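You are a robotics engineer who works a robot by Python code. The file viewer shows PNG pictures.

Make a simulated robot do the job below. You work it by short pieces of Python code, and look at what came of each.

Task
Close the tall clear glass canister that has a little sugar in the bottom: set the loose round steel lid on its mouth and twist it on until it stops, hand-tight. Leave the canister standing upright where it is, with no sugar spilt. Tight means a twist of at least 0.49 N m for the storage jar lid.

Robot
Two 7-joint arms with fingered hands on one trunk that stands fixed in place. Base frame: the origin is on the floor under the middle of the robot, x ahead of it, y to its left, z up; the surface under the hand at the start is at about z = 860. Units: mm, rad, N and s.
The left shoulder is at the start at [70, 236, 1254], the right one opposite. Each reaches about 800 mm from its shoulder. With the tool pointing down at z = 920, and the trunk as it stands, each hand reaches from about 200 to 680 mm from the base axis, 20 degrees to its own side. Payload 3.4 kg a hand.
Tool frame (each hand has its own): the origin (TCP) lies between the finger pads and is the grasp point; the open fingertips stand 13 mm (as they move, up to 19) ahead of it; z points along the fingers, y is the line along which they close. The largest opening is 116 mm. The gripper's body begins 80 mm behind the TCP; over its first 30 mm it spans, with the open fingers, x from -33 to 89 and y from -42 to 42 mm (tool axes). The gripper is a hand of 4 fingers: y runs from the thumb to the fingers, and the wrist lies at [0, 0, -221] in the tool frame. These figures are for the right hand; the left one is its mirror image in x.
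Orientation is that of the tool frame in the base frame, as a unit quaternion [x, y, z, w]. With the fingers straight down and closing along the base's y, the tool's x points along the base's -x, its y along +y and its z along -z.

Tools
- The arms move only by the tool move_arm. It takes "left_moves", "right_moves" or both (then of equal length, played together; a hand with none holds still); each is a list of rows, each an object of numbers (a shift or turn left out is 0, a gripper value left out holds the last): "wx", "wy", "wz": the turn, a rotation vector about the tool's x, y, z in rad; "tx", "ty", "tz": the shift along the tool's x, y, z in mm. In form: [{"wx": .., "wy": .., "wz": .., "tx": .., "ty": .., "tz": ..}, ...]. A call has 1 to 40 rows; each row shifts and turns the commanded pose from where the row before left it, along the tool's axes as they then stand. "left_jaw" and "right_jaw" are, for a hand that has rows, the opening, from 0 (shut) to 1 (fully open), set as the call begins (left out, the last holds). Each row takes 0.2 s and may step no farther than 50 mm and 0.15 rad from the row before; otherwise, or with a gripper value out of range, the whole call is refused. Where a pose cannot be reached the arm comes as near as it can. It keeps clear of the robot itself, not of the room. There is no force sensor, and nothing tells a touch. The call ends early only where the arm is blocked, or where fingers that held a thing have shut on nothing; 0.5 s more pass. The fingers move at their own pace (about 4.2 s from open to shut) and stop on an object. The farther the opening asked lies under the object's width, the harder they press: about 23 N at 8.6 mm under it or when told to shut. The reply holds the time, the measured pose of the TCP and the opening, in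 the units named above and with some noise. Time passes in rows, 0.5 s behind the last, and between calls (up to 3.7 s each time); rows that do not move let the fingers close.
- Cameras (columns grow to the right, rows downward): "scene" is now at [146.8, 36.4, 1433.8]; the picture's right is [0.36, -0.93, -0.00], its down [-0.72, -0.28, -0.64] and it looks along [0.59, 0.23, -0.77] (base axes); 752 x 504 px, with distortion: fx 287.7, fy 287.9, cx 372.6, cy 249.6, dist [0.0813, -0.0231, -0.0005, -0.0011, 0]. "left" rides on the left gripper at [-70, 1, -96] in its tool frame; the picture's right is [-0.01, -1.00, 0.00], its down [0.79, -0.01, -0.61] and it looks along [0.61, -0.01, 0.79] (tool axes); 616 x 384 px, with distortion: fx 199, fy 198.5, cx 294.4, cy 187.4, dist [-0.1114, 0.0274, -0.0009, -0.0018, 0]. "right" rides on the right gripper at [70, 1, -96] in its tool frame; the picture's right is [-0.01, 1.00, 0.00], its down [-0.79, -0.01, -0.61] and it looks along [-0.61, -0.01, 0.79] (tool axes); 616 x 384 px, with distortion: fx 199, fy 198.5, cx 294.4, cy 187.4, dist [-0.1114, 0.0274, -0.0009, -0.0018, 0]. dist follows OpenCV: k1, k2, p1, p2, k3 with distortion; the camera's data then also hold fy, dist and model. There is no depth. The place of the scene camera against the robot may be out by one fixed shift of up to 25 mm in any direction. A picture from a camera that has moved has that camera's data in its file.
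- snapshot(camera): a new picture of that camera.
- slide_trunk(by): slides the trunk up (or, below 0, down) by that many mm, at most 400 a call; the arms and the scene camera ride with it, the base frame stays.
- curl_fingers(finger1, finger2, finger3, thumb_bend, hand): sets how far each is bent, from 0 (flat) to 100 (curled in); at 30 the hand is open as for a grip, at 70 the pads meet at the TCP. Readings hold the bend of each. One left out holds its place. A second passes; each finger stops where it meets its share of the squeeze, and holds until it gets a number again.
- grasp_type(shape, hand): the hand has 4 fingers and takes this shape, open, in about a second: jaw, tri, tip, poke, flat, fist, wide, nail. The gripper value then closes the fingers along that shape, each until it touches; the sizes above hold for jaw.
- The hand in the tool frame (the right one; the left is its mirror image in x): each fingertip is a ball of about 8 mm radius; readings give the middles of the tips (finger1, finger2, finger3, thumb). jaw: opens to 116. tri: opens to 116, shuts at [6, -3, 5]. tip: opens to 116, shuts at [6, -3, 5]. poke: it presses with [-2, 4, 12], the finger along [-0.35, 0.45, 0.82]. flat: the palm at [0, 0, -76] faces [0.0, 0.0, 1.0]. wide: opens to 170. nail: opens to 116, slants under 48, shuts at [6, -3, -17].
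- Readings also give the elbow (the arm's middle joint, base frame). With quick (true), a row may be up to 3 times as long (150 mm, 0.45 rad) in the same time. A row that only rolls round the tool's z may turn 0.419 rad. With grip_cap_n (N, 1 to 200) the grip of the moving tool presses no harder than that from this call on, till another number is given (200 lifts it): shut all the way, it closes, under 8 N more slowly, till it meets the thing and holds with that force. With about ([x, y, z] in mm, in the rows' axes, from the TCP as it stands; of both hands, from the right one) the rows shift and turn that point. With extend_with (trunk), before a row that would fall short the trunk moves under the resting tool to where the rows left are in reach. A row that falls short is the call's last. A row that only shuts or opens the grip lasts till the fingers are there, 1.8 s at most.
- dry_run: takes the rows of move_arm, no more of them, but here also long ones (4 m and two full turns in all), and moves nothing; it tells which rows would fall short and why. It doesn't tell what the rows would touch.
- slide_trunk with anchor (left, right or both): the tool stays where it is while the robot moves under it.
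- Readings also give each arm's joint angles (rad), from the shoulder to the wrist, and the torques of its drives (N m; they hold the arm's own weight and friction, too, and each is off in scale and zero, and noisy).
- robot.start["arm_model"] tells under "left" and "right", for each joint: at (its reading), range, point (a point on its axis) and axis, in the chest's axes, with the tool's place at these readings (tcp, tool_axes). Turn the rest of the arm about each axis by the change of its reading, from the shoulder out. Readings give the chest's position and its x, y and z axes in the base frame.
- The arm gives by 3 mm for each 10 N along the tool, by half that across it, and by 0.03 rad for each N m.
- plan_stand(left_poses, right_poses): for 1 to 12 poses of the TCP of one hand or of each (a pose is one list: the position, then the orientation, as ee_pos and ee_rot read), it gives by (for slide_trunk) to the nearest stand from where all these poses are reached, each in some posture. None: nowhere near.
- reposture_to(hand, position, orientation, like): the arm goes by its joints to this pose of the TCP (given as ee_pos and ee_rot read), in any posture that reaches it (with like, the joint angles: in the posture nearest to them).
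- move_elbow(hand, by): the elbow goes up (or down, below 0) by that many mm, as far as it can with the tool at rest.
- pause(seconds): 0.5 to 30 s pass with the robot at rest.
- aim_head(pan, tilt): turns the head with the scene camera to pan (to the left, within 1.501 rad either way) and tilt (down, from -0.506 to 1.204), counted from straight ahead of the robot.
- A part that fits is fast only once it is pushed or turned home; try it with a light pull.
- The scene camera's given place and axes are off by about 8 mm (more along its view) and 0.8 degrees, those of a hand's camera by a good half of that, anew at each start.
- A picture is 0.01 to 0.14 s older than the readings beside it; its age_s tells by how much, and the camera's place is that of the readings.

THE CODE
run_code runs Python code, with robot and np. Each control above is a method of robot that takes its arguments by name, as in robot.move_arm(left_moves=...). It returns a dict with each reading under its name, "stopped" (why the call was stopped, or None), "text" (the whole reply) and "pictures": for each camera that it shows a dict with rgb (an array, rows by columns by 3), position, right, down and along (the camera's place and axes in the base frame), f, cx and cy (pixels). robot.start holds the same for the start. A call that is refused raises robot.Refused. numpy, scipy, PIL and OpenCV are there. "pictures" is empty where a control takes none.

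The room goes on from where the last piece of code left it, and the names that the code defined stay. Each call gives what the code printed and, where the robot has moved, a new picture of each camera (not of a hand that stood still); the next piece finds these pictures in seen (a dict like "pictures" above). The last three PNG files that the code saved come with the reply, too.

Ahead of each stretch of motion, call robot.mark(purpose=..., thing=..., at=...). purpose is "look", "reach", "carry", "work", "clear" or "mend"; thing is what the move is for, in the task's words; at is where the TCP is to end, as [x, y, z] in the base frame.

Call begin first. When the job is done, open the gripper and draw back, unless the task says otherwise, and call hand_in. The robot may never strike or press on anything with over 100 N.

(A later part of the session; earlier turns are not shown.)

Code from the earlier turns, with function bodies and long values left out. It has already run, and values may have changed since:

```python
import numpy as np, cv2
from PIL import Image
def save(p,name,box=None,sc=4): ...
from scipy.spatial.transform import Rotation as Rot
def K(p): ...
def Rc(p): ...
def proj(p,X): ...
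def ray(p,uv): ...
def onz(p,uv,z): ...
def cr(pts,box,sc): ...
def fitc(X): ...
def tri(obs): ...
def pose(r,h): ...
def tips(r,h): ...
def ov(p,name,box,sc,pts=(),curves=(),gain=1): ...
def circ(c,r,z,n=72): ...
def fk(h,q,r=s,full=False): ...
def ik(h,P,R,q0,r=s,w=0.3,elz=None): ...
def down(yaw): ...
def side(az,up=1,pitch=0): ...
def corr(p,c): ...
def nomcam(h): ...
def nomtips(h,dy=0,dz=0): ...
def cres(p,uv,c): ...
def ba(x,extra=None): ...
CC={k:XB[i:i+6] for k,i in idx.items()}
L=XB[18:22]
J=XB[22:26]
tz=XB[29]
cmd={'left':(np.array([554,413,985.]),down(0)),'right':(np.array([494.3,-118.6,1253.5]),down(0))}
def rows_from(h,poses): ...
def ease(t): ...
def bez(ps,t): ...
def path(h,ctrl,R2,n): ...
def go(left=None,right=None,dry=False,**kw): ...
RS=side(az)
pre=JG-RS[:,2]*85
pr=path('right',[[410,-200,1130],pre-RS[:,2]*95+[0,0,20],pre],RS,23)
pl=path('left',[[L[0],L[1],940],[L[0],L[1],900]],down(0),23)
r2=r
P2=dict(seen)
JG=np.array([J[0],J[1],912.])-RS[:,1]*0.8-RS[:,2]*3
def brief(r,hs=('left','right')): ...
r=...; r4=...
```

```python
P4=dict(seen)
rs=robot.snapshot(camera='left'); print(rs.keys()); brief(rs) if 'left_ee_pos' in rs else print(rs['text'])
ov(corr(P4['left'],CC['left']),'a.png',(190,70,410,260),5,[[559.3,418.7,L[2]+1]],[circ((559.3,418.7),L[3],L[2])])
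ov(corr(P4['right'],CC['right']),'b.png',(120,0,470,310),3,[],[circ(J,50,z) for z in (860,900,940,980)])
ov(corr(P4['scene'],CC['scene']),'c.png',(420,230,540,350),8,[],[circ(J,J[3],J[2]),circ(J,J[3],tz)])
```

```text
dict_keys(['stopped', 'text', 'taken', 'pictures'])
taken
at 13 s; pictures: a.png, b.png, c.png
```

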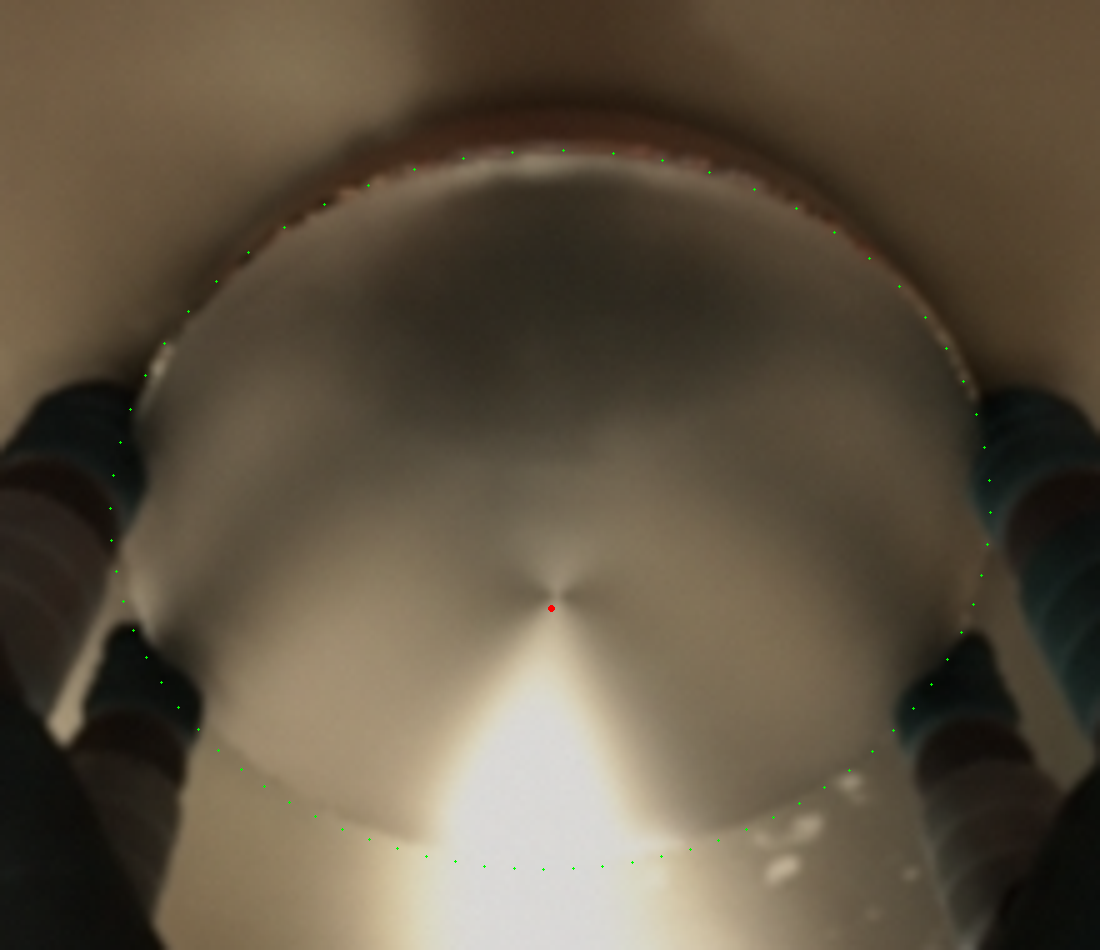

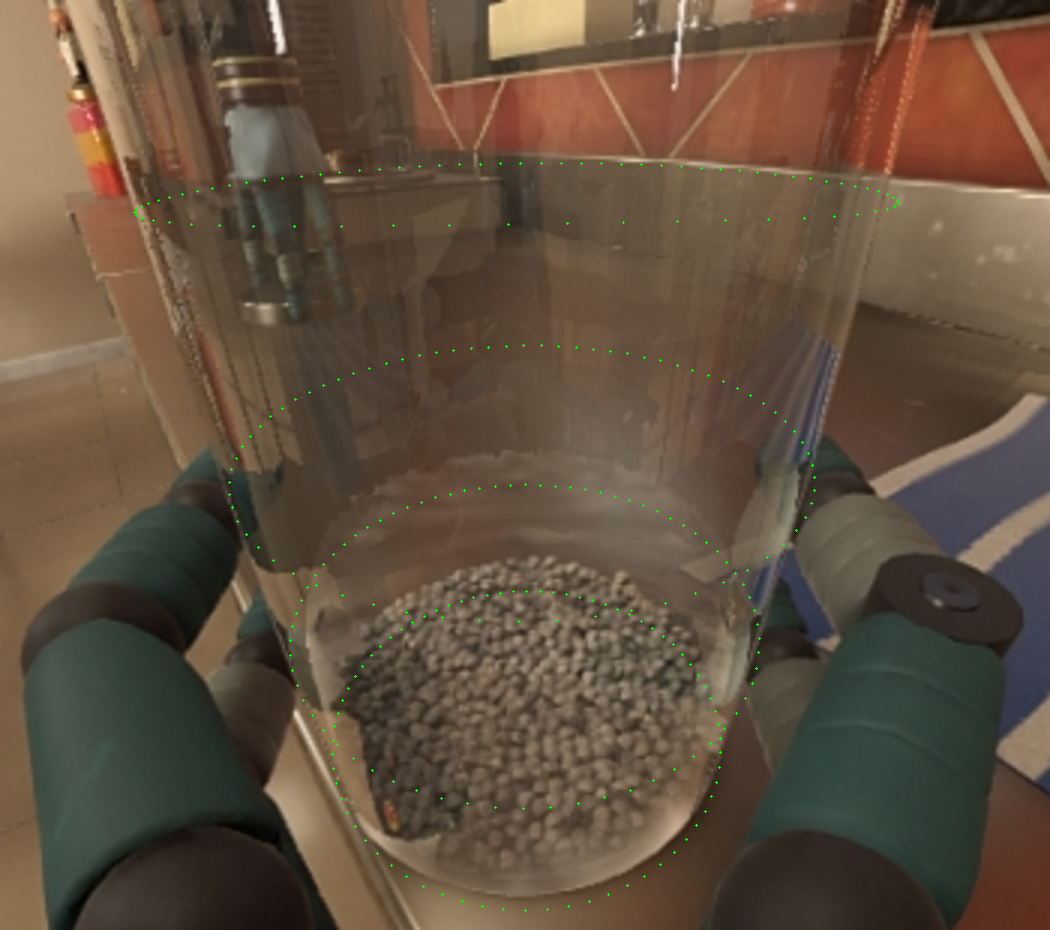

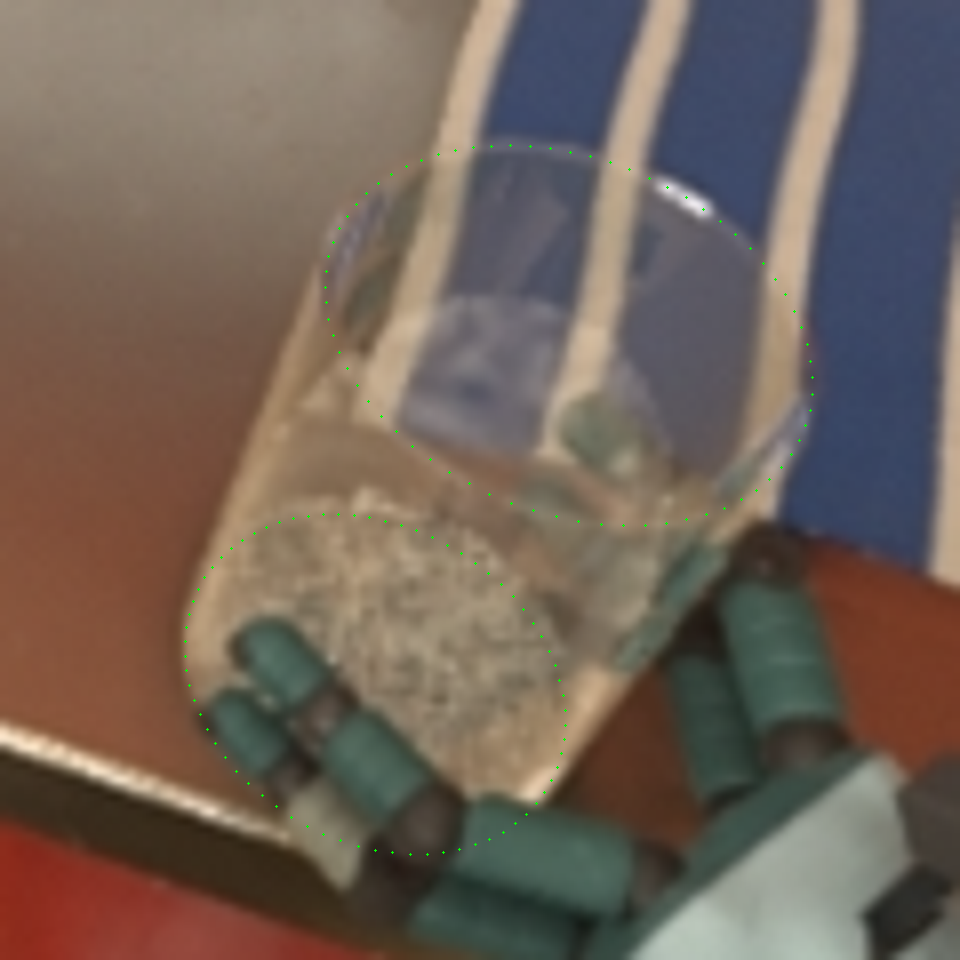

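```python
H=np.array([J[0]+0.5,J[1]+0.5,1072.])
pl=path('left',[[560,419,1010],[545,380,1090],[490,80,1110],H],down(0),21)
print(max(np.linalg.norm([x['tx'],x['ty'],x['tz']]) for x in rows_from('left',pl)))
pl=[(cmd['left'][0]+[0,0,5],down(0))]+pl
print(np.array([p for p,_ in pl]))
d=go(pl,dry=True); print(d['text'])
if 'every row is in reach' in d['text']:
    robot.mark(purpose='carry',thing='round steel lid',at=[float(J[0]),float(J[1]),1030.])
    r=go(pl); print(r['text']); r5=r
```

```text
42.1422046299209
[[ 560.3   419.3   881.3 ]
 [ 560.2   419.08  890.56]
 [ 559.89  418.19  907.4 ]
 [ 559.23  416.1   926.12]
 [ 558.08  412.08  946.01]
 [ 556.3   405.34  966.36]
 [ 553.75  395.05  986.52]
 [ 550.34  380.45 1005.88]
 [ 545.99  360.99 1023.92]
 [ 540.71  336.4  1040.18]
 [ 534.57  306.77 1054.33]
 [ 527.7   272.6  1066.1 ]
 [ 520.29  234.78 1075.36]
 [ 512.6   194.54 1082.08]
 [ 504.9   153.32 1086.34]
 [ 497.46  112.71 1088.32]
 [ 490.56   74.23 1088.28]
 [ 484.4    39.2  1086.59]
 [ 479.14    8.64 1083.64]
 [ 474.86  -16.82 1079.91]
 [ 471.55  -36.98 1075.86]
 [ 469.14  -51.99 1072.  ]]
every row is in reach
left fingertips at the last pose, as now bent (base frame): [[488.0, 4.0, 1066.0], [450.0, 4.0, 1066.0], [450.0, -108.0, 1066.0], [489.0, -108.0, 1067.0]]
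STOPPED stopped in row 7 (left hand): the held thing left the tool; the commanded pose is now the measured one
time: 14.6
left_ee_pos: [553.8, 395.0, 981.9]
left_ee_rot: [0.001, 1.0, -0.001, 0.001]
left_finger_gap: 83.9
left_shape: jaw
left_bend: [41.0, 41.0, 41.0, 41.0]
left_fingertips: [[-18.8, 49.7, 4.7], [19.0, 50.2, 3.6], [18.9, -49.4, 4.2], [-18.8, -50.9, 4.3]]
left_joint angles: [1.454, 0.955, -1.55, 1.204, 1.534, -1.471, 1.82]
left_joint torques: [12.86, 0.38, 5.1, -0.58, 0.04, 0.1, -0.09]
left_elbow: [251.6, 445.1, 1236.1]
right_ee_pos: [465.7, -54.0, 913.3]
right_ee_rot: [0.627, 0.327, 0.627, -0.327]
right_finger_gap: 97.6
right_shape: jaw
right_bend: [38.0, 38.0, 38.0, 37.0]
right_fingertips: [[19.3, 55.0, 6.0], [-19.3, 55.2, 6.4], [-19.3, -54.7, 5.8], [19.4, -54.9, 5.0]]
right_joint angles: [0.775, 0.874, -1.714, 1.66, 1.047, 0.648, 1.431]
right_joint torques: [7.35, 2.55, 3.54, 3.55, 0.0, 0.52, -0.06]
right_elbow: [208.0, -426.6, 1109.3]
left joints allow a turn about the tool's z of: [4.712, -1.047]
trunk travel left (down, up): [-762.0, 178.0]
chest position: [2.7, 0.0, 1254.7]
chest axes: [[1.0, 0.0, -0.0027], [0.0, 1.0, -0.0004], [0.0027, 0.0004, 1.0]]
head pan, tilt: [0.365, 0.88]
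stopped in row 7 (left hand): the held thing left the tool; the commanded pose is now the measured one
at 15 s; pictures: scene, right, left
```

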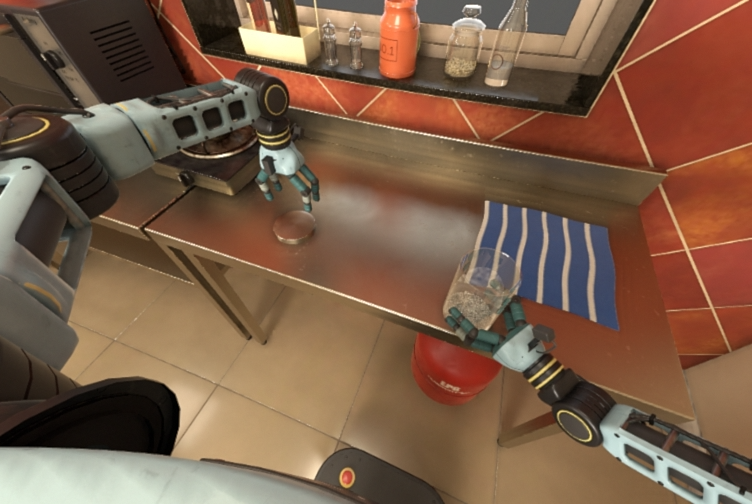

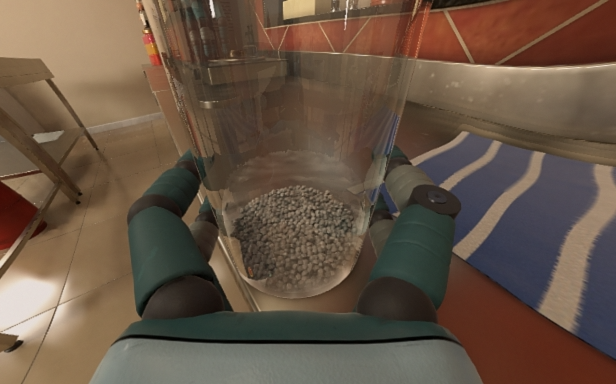

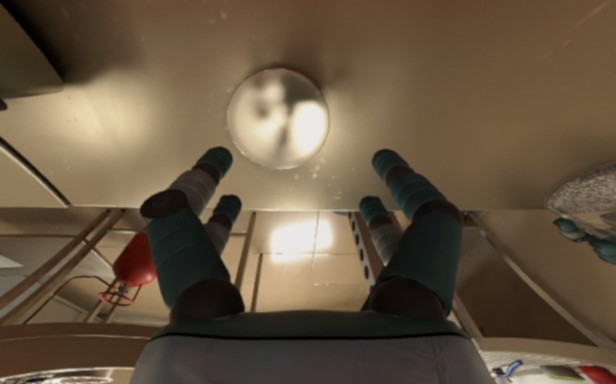

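```python
P5=dict(seen)
cmd['left']=(np.array(r5['left_ee_pos']),Rot.from_quat(r5['left_ee_rot']).as_matrix())
ov(corr(P5['left'],CC['left']),'a.png',(215,55,345,185),8,[[L[0],L[1],L[2]+1]],[circ(L,L[3],L[2])])
def multi(items,name,sc,gain=1.3):
    ims=[]
    for p,box,pts,cv in items:
        ov(p,'/tmp/t.jpg.bmp',box,sc,pts,cv,gain); ims.append(np.array(Image.open('/tmp/t.jpg.bmp')))
    Image.fromarray(np.hstack(ims)).save(name)
multi([(corr(P4['scene'],CC['scene']),(258,195,328,255),tips(r4,'left'),[]),(corr(P5['scene'],CC['scene']),(258,195,328,255),[],[circ(L,L[3],L[2])])],'b.png',11)
multi([(corr(P2['right'],CC['right']),(200,60,245,110),tips(r2,'left'),[]),(corr(P4['right'],CC['right']),(195,70,245,120),tips(r4,'left'),[])],'c.png',16,1.8)
```

```text
at 15 s; pictures: a.png, b.png, c.png
```

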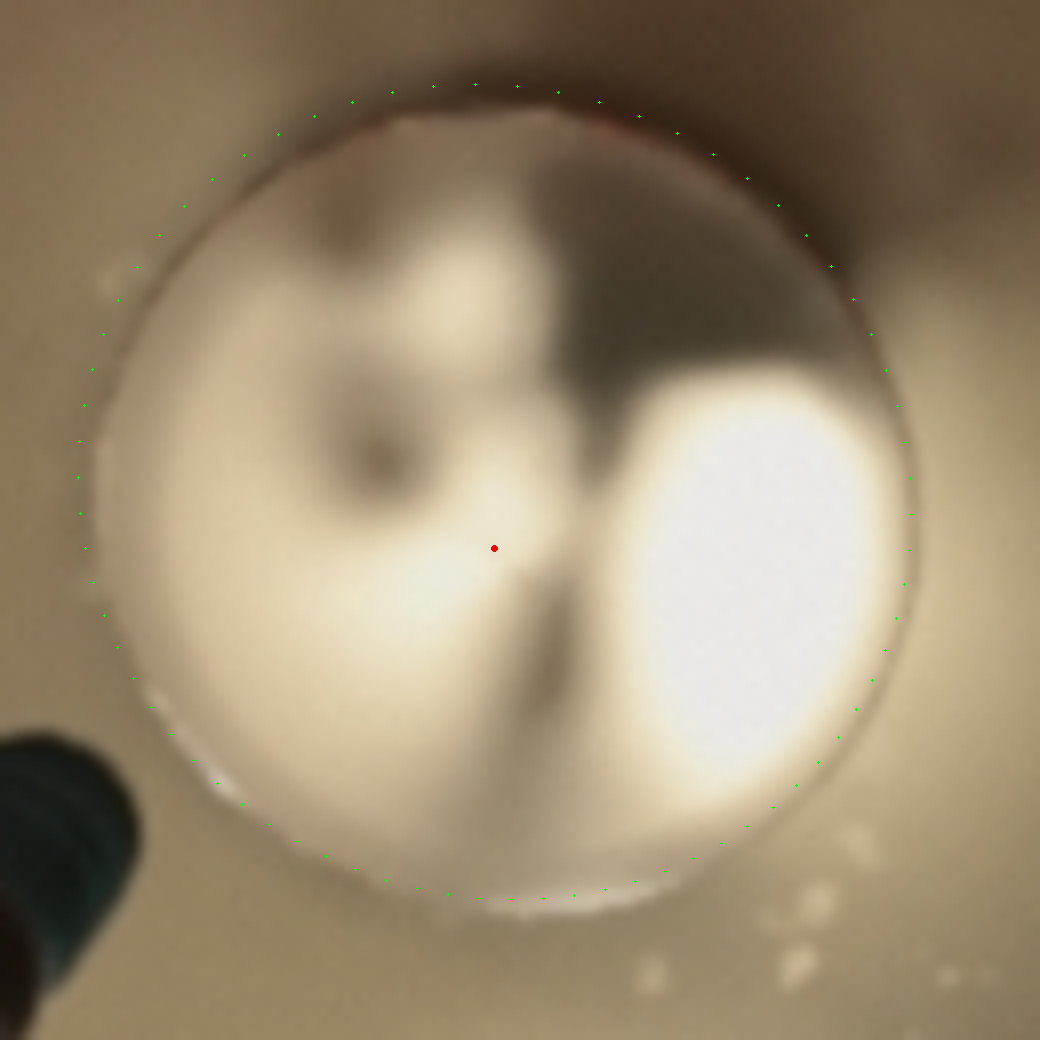

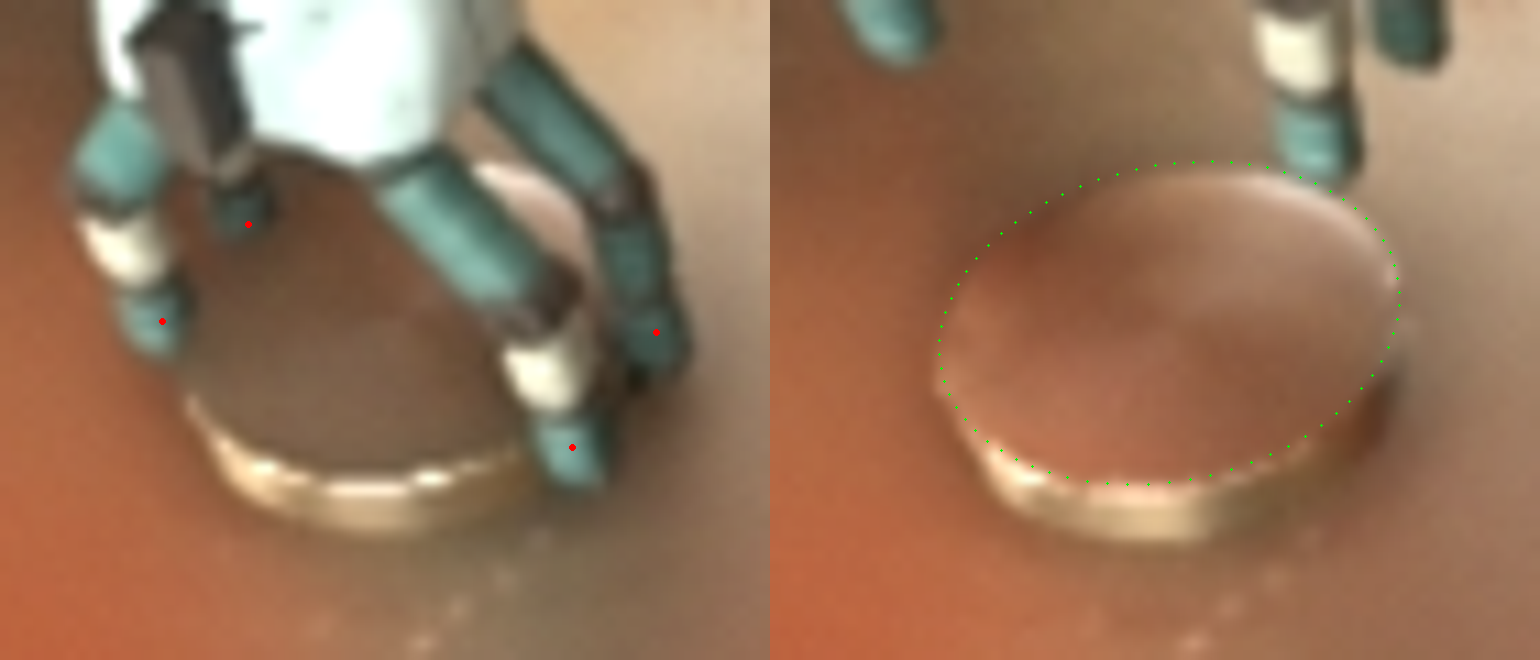

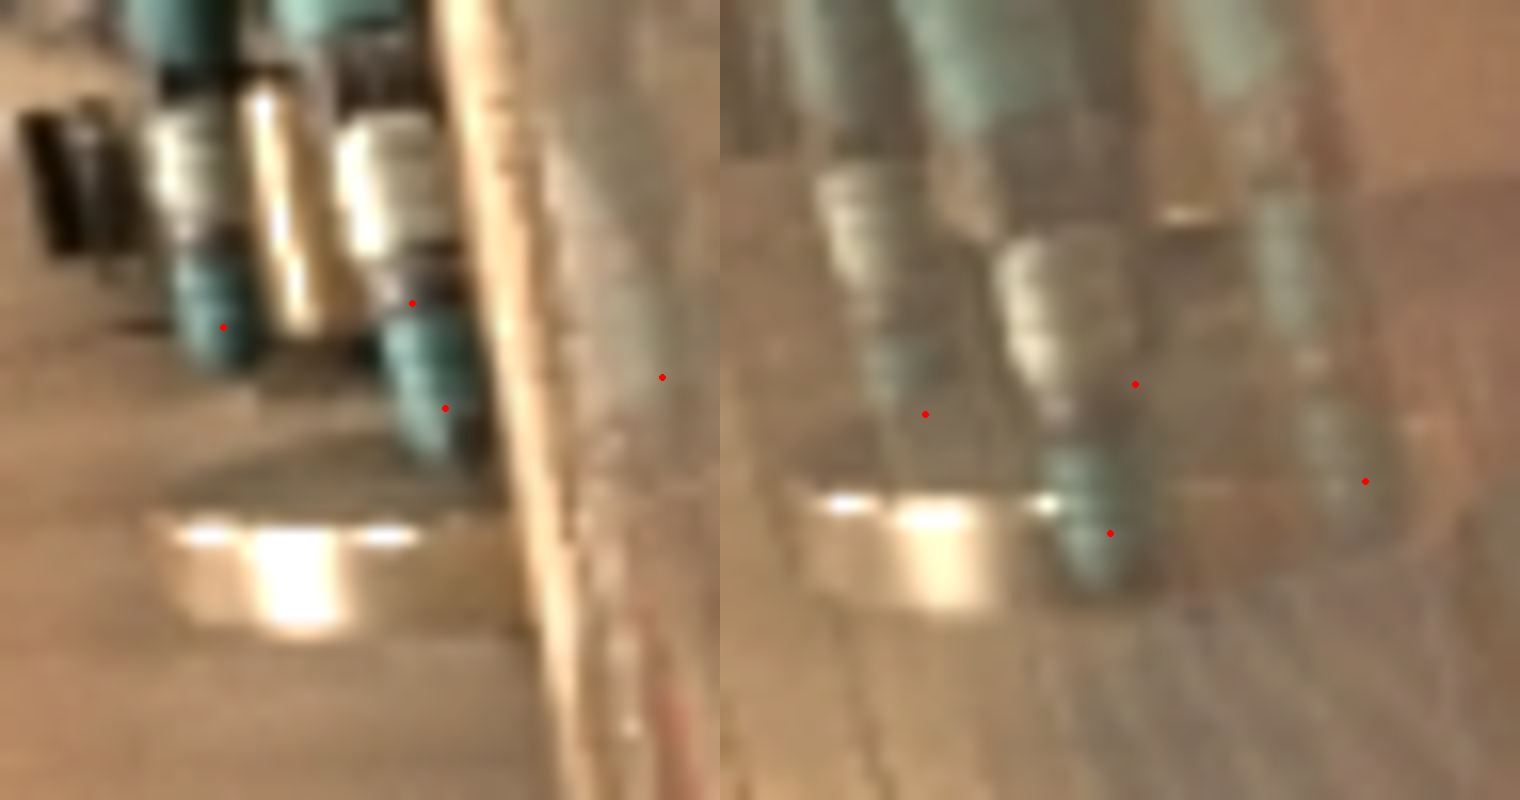

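```python
G=[558.3,417.9,872.6]
robot.mark(purpose='mend',thing='round steel lid',at=G)
r=go(path('left',[[G[0],G[1],930],[G[0],G[1],885],G],down(0),9),left_jaw=1); brief(r,['left']); r6=r
```

```text
t 17.2 None
left [558.4, 417.1, 872.8] [0.001, 1.0, -0.001, 0.0] gap 115.6 [[-18.2, 66.4, 5.0], [19.3, 66.5, 5.2], [19.2, -66.1, 4.5], [-19.0, -66.1, 5.7]] 
   q [1.239, 0.829, -1.543, 0.925, 1.522, -1.258, 1.67] tau [12.18, 2.33, 3.81, -0.63, -0.11, 0.09, -0.03]
at 17 s; pictures: scene, right, left
```

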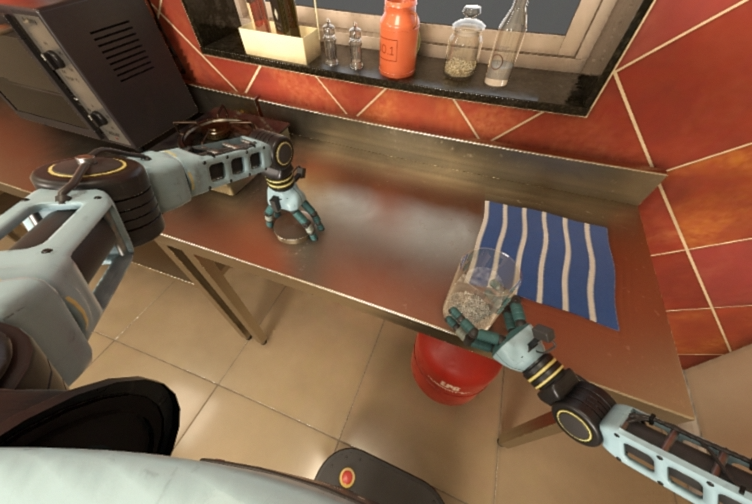

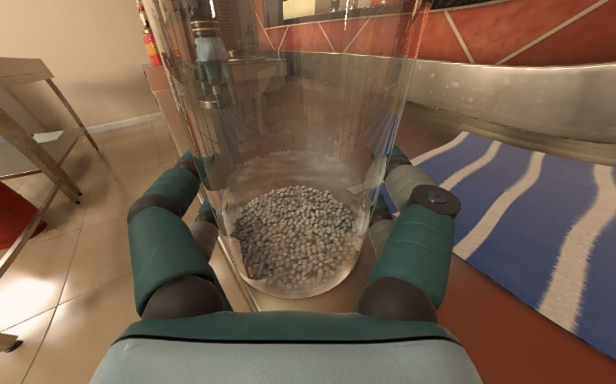

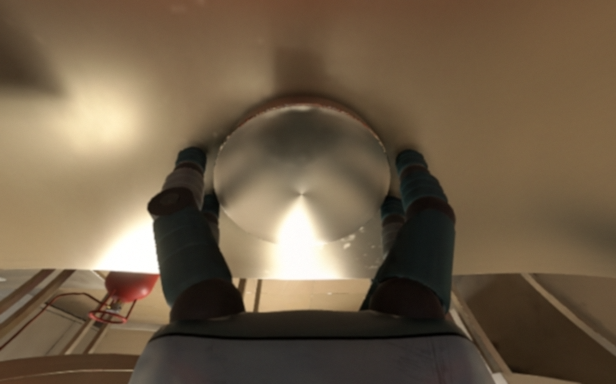

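```python
P6=dict(seen); P6['right']=robot.snapshot(camera='right')['pictures']['right']
c=r6['left_ee_pos']
ov(corr(P6['left'],CC['left']),'a.png',(170,70,430,260),5,[[c[0],c[1],874.5]],[circ(c,53.5,873.5)])
multi([(corr(P4['right'],CC['right']),(195,70,245,120),tips(r4,'left'),[]),(corr(P6['right'],CC['right']),(195,70,245,120),tips(r6,'left'),[])],'c.png',16,1.8)
```

```text
at 17 s; pictures: a.png, c.png
```

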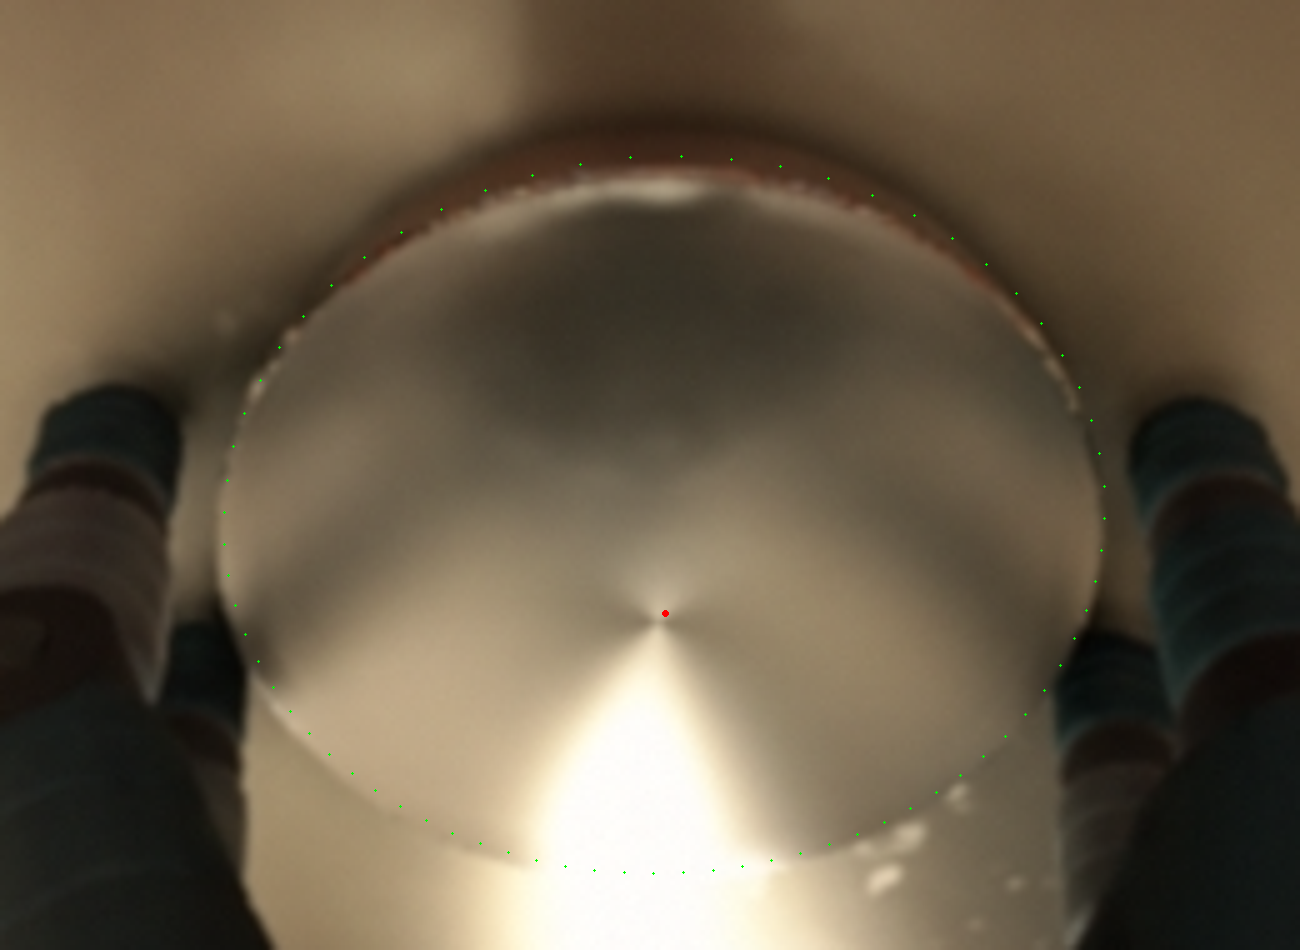

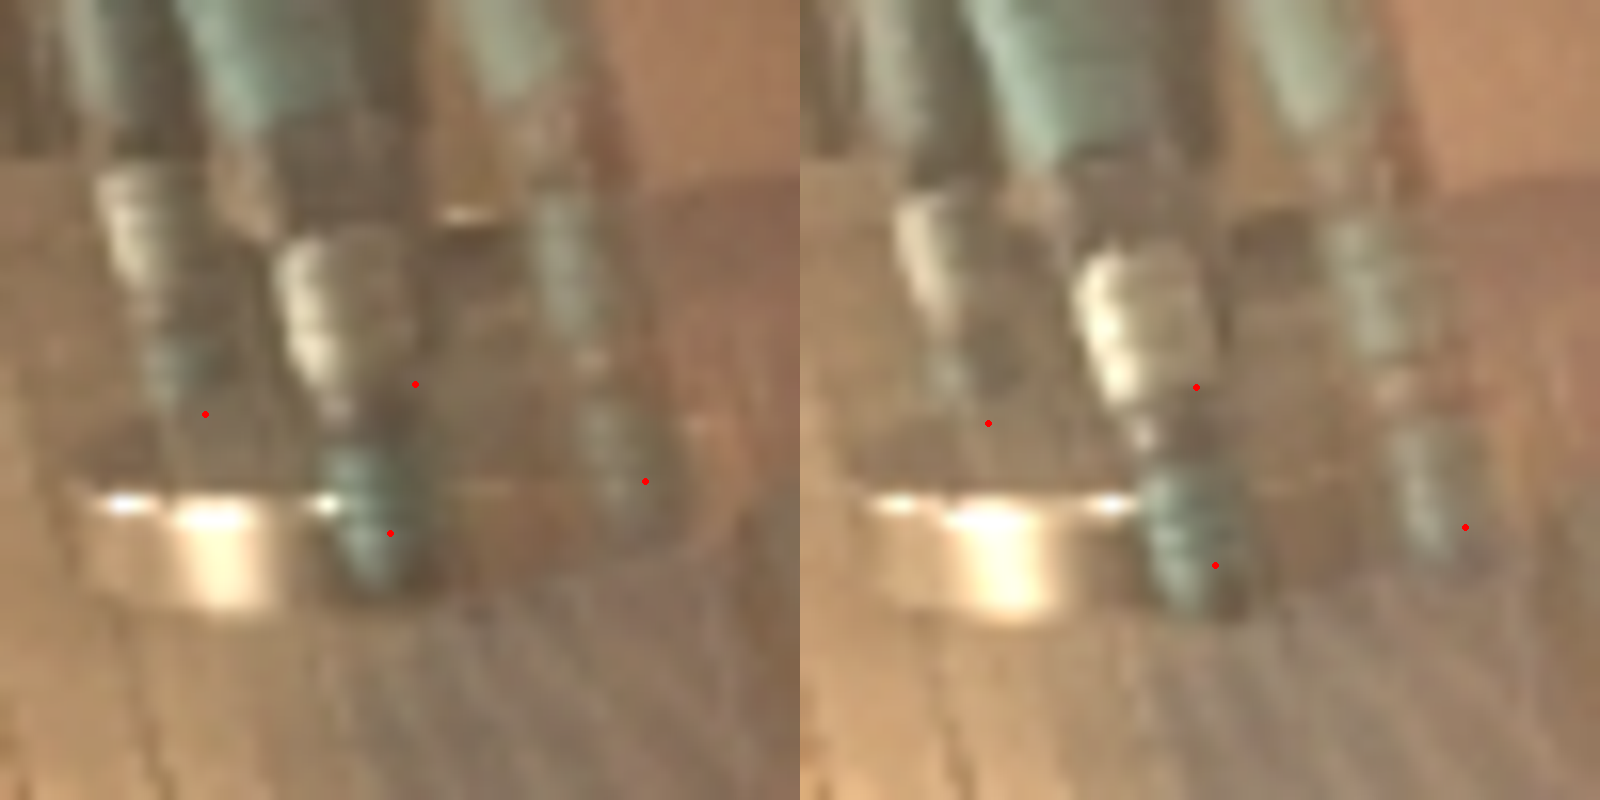

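```python
G=np.array([557.5,418.4,871.9])
r=go([(G,down(0)),(G,down(0))],left_jaw=0.74,grip_cap_n=14); brief(r); r7=r
if 97<r['left_finger_gap']<110:
    robot.mark(purpose='carry',thing='round steel lid',at=[float(J[0]),float(J[1]),1030.])
    r=go([(G+[0,0,z],down(0)) for z in (4,11,20,30)]); brief(r); r8=r
```

```text
t 18.2 None
left [557.8, 417.7, 873.4] [0.001, 1.0, -0.001, 0.001] gap 102.4 [[-19.1, 56.4, 5.8], [19.1, 57.3, 5.2], [19.2, -57.4, 5.9], [-18.9, -56.4, 5.1]] 
   q [1.237, 0.834, -1.543, 0.93, 1.522, -1.257, 1.67] tau [11.55, 1.89, 3.46, -0.38, 0.0, 0.05, -0.14]
right [465.6, -54.0, 913.4] [0.629, 0.327, 0.626, -0.325] gap 97.6 [[19.3, 55.0, 6.0], [-19.3, 55.2, 6.4], [-19.3, -54.7, 5.8], [19.4, -54.9, 5.0]] 
   q [0.775, 0.873, -1.716, 1.658, 1.049, 0.649, 1.429] tau [7.76, 2.3, 4.24, 3.72, -0.04, 0.73, 0.03]
t 19.6 None
left [555.7, 419.2, 901.4] [0.001, 1.0, -0.001, 0.0] gap 101.8 [[-19.1, 56.4, 5.8], [19.1, 57.3, 5.2], [19.2, -57.4, 5.9], [-18.9, -56.4, 5.1]] 
   q [1.312, 0.885, -1.578, 1.014, 1.541, -1.302, 1.703] tau [13.06, 2.04, 4.98, -0.56, 0.04, -0.06, -0.14]
right [465.6, -54.0, 913.4] [0.628, 0.327, 0.626, -0.326] gap 97.6 [[19.3, 55.0, 6.0], [-19.3, 55.2, 6.4], [-19.3, -54.7, 5.8], [19.4, -54.9, 5.0]] 
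   q [0.777, 0.876, -1.714, 1.66, 1.049, 0.648, 1.429] tau [7.54, 3.29, 4.61, 3.65, 0.09, 0.72, -0.06]
at 20 s; pictures: scene, left
```

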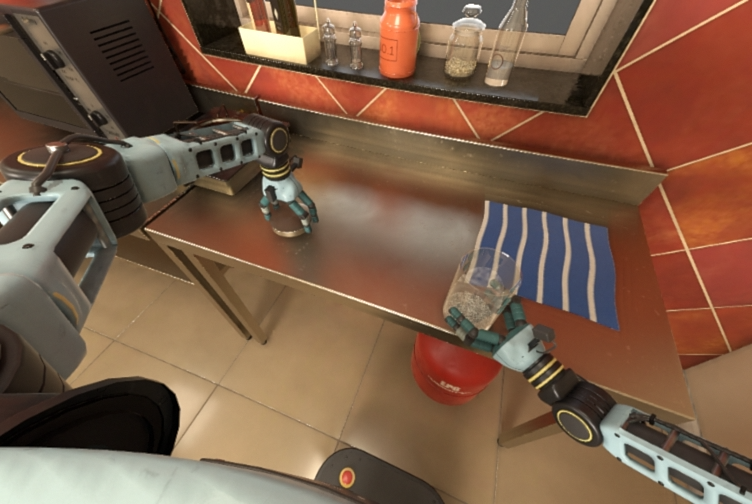

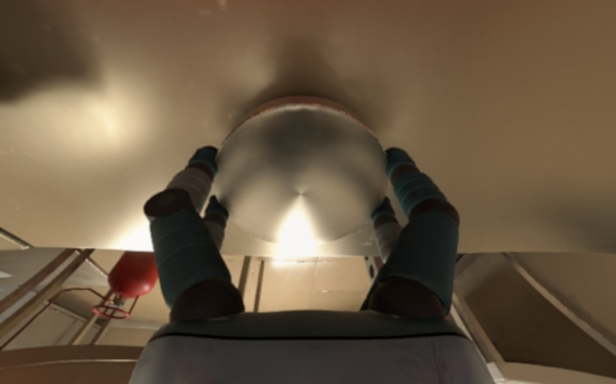

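```python
P8=dict(seen); P8['right']=robot.snapshot(camera='right')['pictures']['right']; P8b=robot.snapshot(camera='left')['pictures']['left']
print(r7['pictures'].keys(), r8['pictures'].keys())
def intool(p,h='left'):
    q=corr(nomcam(h),CC[h]); q['rgb']=p['rgb']; return q
multi([(intool(p),(205,85,400,255),[[0,0,-2]],[circ((0,0),53.3,-1.5),circ((0,0),53.3,13.4)]) for p in (P6['left'],P8b)],'a.png',4,1.3)
multi([(corr(P6['right'],CC['right']),(195,70,245,120),tips(r6,'left'),[]),(corr(P8['right'],CC['right']),(193,58,243,108),tips(r8,'left'),[])],'c.png',16,1.8)
```

```text
dict_keys([]) dict_keys([])
at 20 s; pictures: a.png, c.png
```

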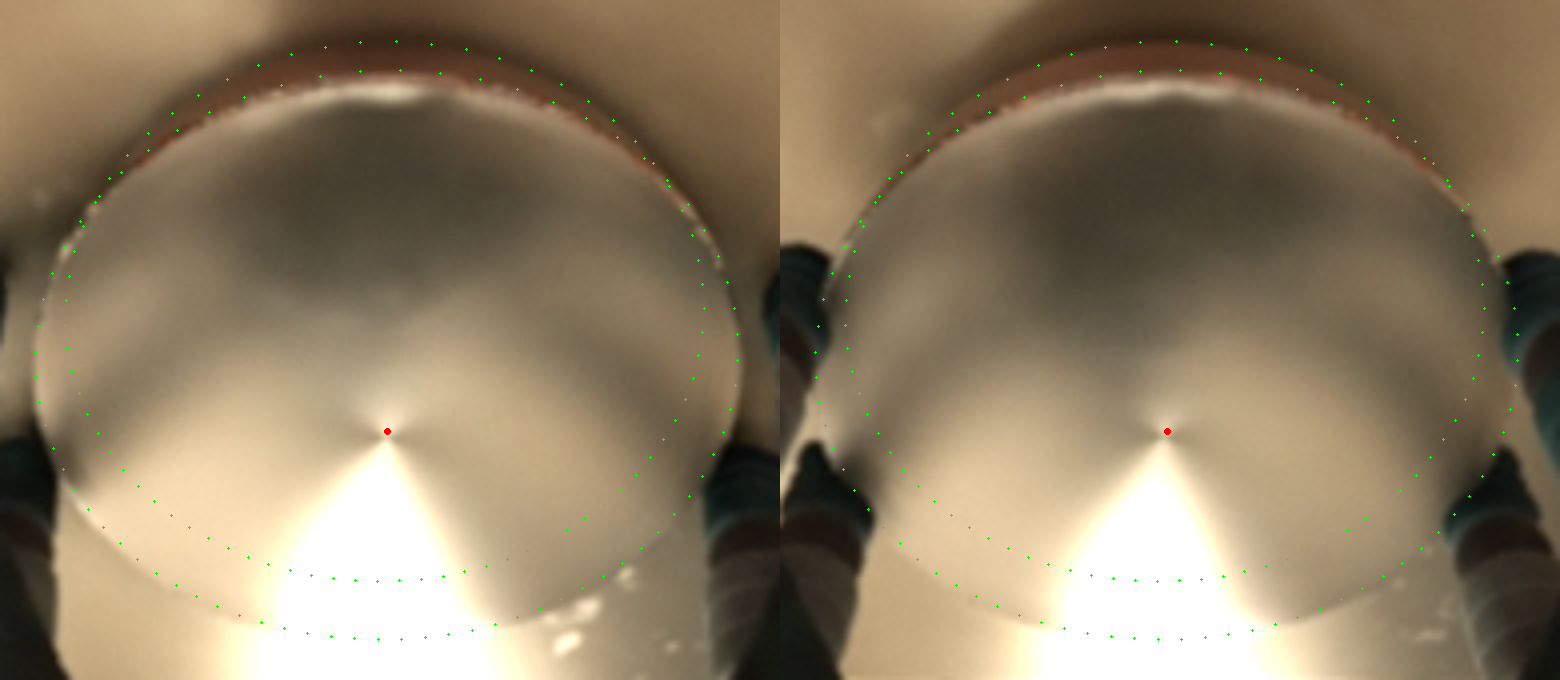

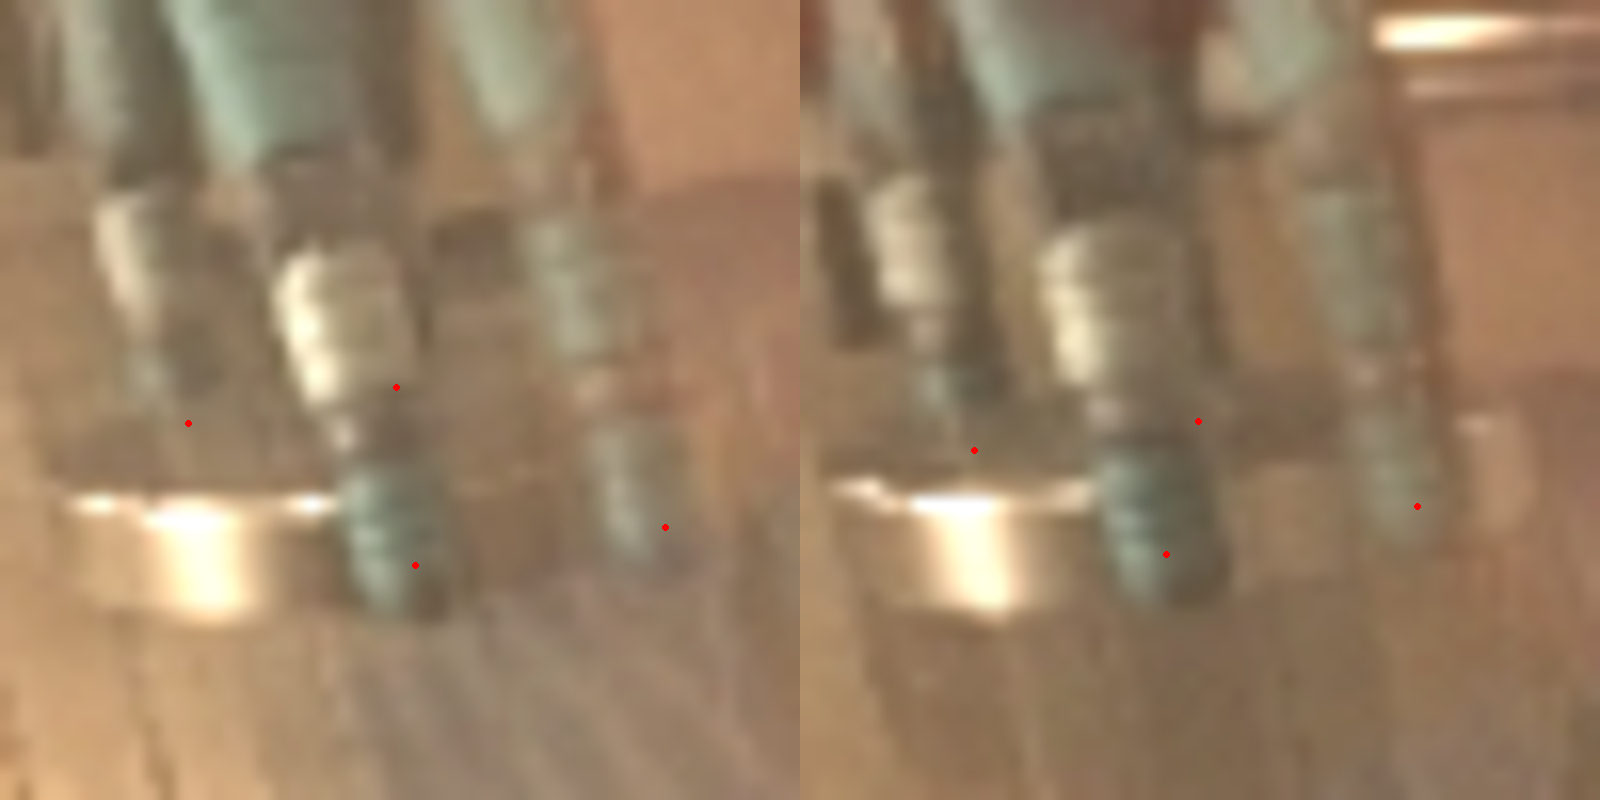

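```python
H=np.array([J[0]+1,J[1]+0.5,1070.])
pl=path('left',[[557,418,1010],[545,370,1085],[490,80,1105],H],down(0),23)
r=go(pl); print(r['text']); r9=r
```

```text
time: 25.7
left_ee_pos: [470.3, -52.0, 1067.9]
left_ee_rot: [0.002, 1.0, -0.001, 0.0]
left_finger_gap: 101.8
left_shape: jaw
left_bend: [37.0, 36.0, 37.0, 35.0]
left_fingertips: [[-18.2, 55.9, 6.2], [19.1, 57.3, 5.2], [19.2, -57.4, 5.9], [-17.8, -56.8, 6.9]]
left_joint angles: [1.625, 0.077, -1.511, 1.325, 1.604, -1.641, 2.82]
left_joint torques: [13.37, 0.83, 5.81, -0.53, -0.03, -0.02, -0.12]
left_elbow: [347.1, 225.7, 1269.1]
right_ee_pos: [466.4, -54.4, 912.7]
right_ee_rot: [0.628, 0.327, 0.627, -0.326]
right_finger_gap: 98.0
right_shape: jaw
right_bend: [38.0, 38.0, 38.0, 37.0]
right_fingertips: [[19.3, 55.0, 6.0], [-19.3, 55.2, 6.4], [-19.3, -54.7, 5.8], [19.4, -54.9, 5.0]]
right_joint angles: [0.778, 0.883, -1.71, 1.674, 1.054, 0.641, 1.424]
right_joint torques: [7.31, 2.8, 4.25, 3.08, 0.1, 0.58, 0.05]
right_elbow: [202.0, -429.3, 1109.6]
left joints allow a turn about the tool's z of: [5.76, -0.175]
trunk travel left (down, up): [-762.0, 178.0]
chest position: [4.3, -1.2, 1252.0]
chest axes: [[1.0, 0.0, -0.0028], [0.0, 1.0, 0.001], [0.0028, -0.001, 1.0]]
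head pan, tilt: [0.365, 0.88]
at 26 s; pictures: scene, right, left
```

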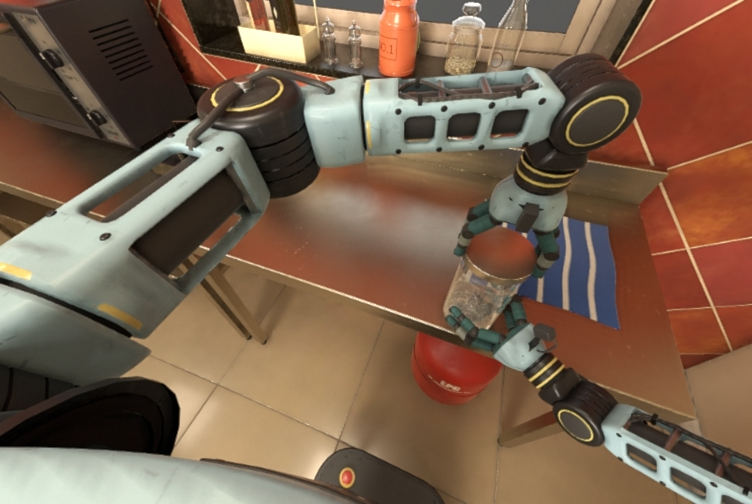

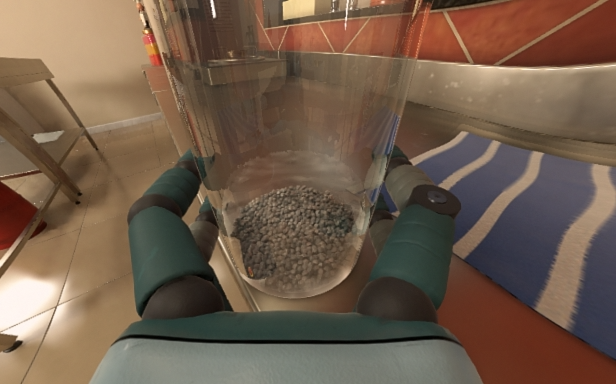

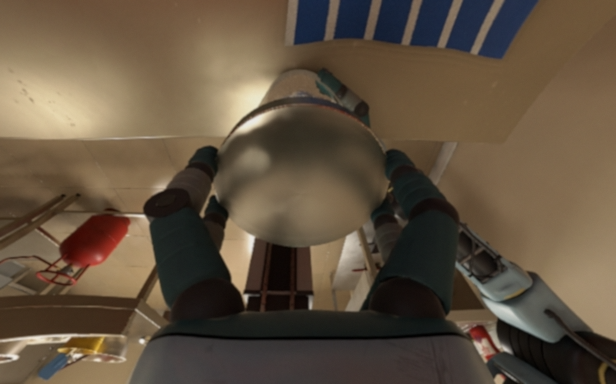

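```python
def avg(cam,n=6):
    ps=[robot.snapshot(camera=cam)['pictures'][cam] for _ in range(n)]
    q=dict(ps[0])
    for k in ('position','right','down','along'): q[k]=np.mean([p[k] for p in ps],0)
    q['rgb']=np.mean([p['rgb'] for p in ps],0).astype(np.uint8); return q
P9={k:avg(k) for k in ('scene','left','right')}
pc,Rl=pose(r9,'left')
def lidc3(z,rr=r9,rad=53.3):
    p,R=pose(rr,'left'); return p+circ((0,0),rad,z)@R.T
ov(corr(P9['scene'],CC['scene']),'a.png',(435,205,565,345),8,[],[circ(J,49.5,J[2]),lidc3(-1.5),lidc3(13.5)],1.3)
ov(corr(P9['scene'],CC['scene']),'b.png',(435,205,565,345),8,[],[],1.3)
ov(corr(P9['left'],CC['left']),'c.png',(205,55,400,255),6,[],[circ(J,49.5,J[2]),circ(J,49.5,862),lidc3(-1.5)],1.3)
```

```text
at 26 s; pictures: a.png, b.png, c.png
```

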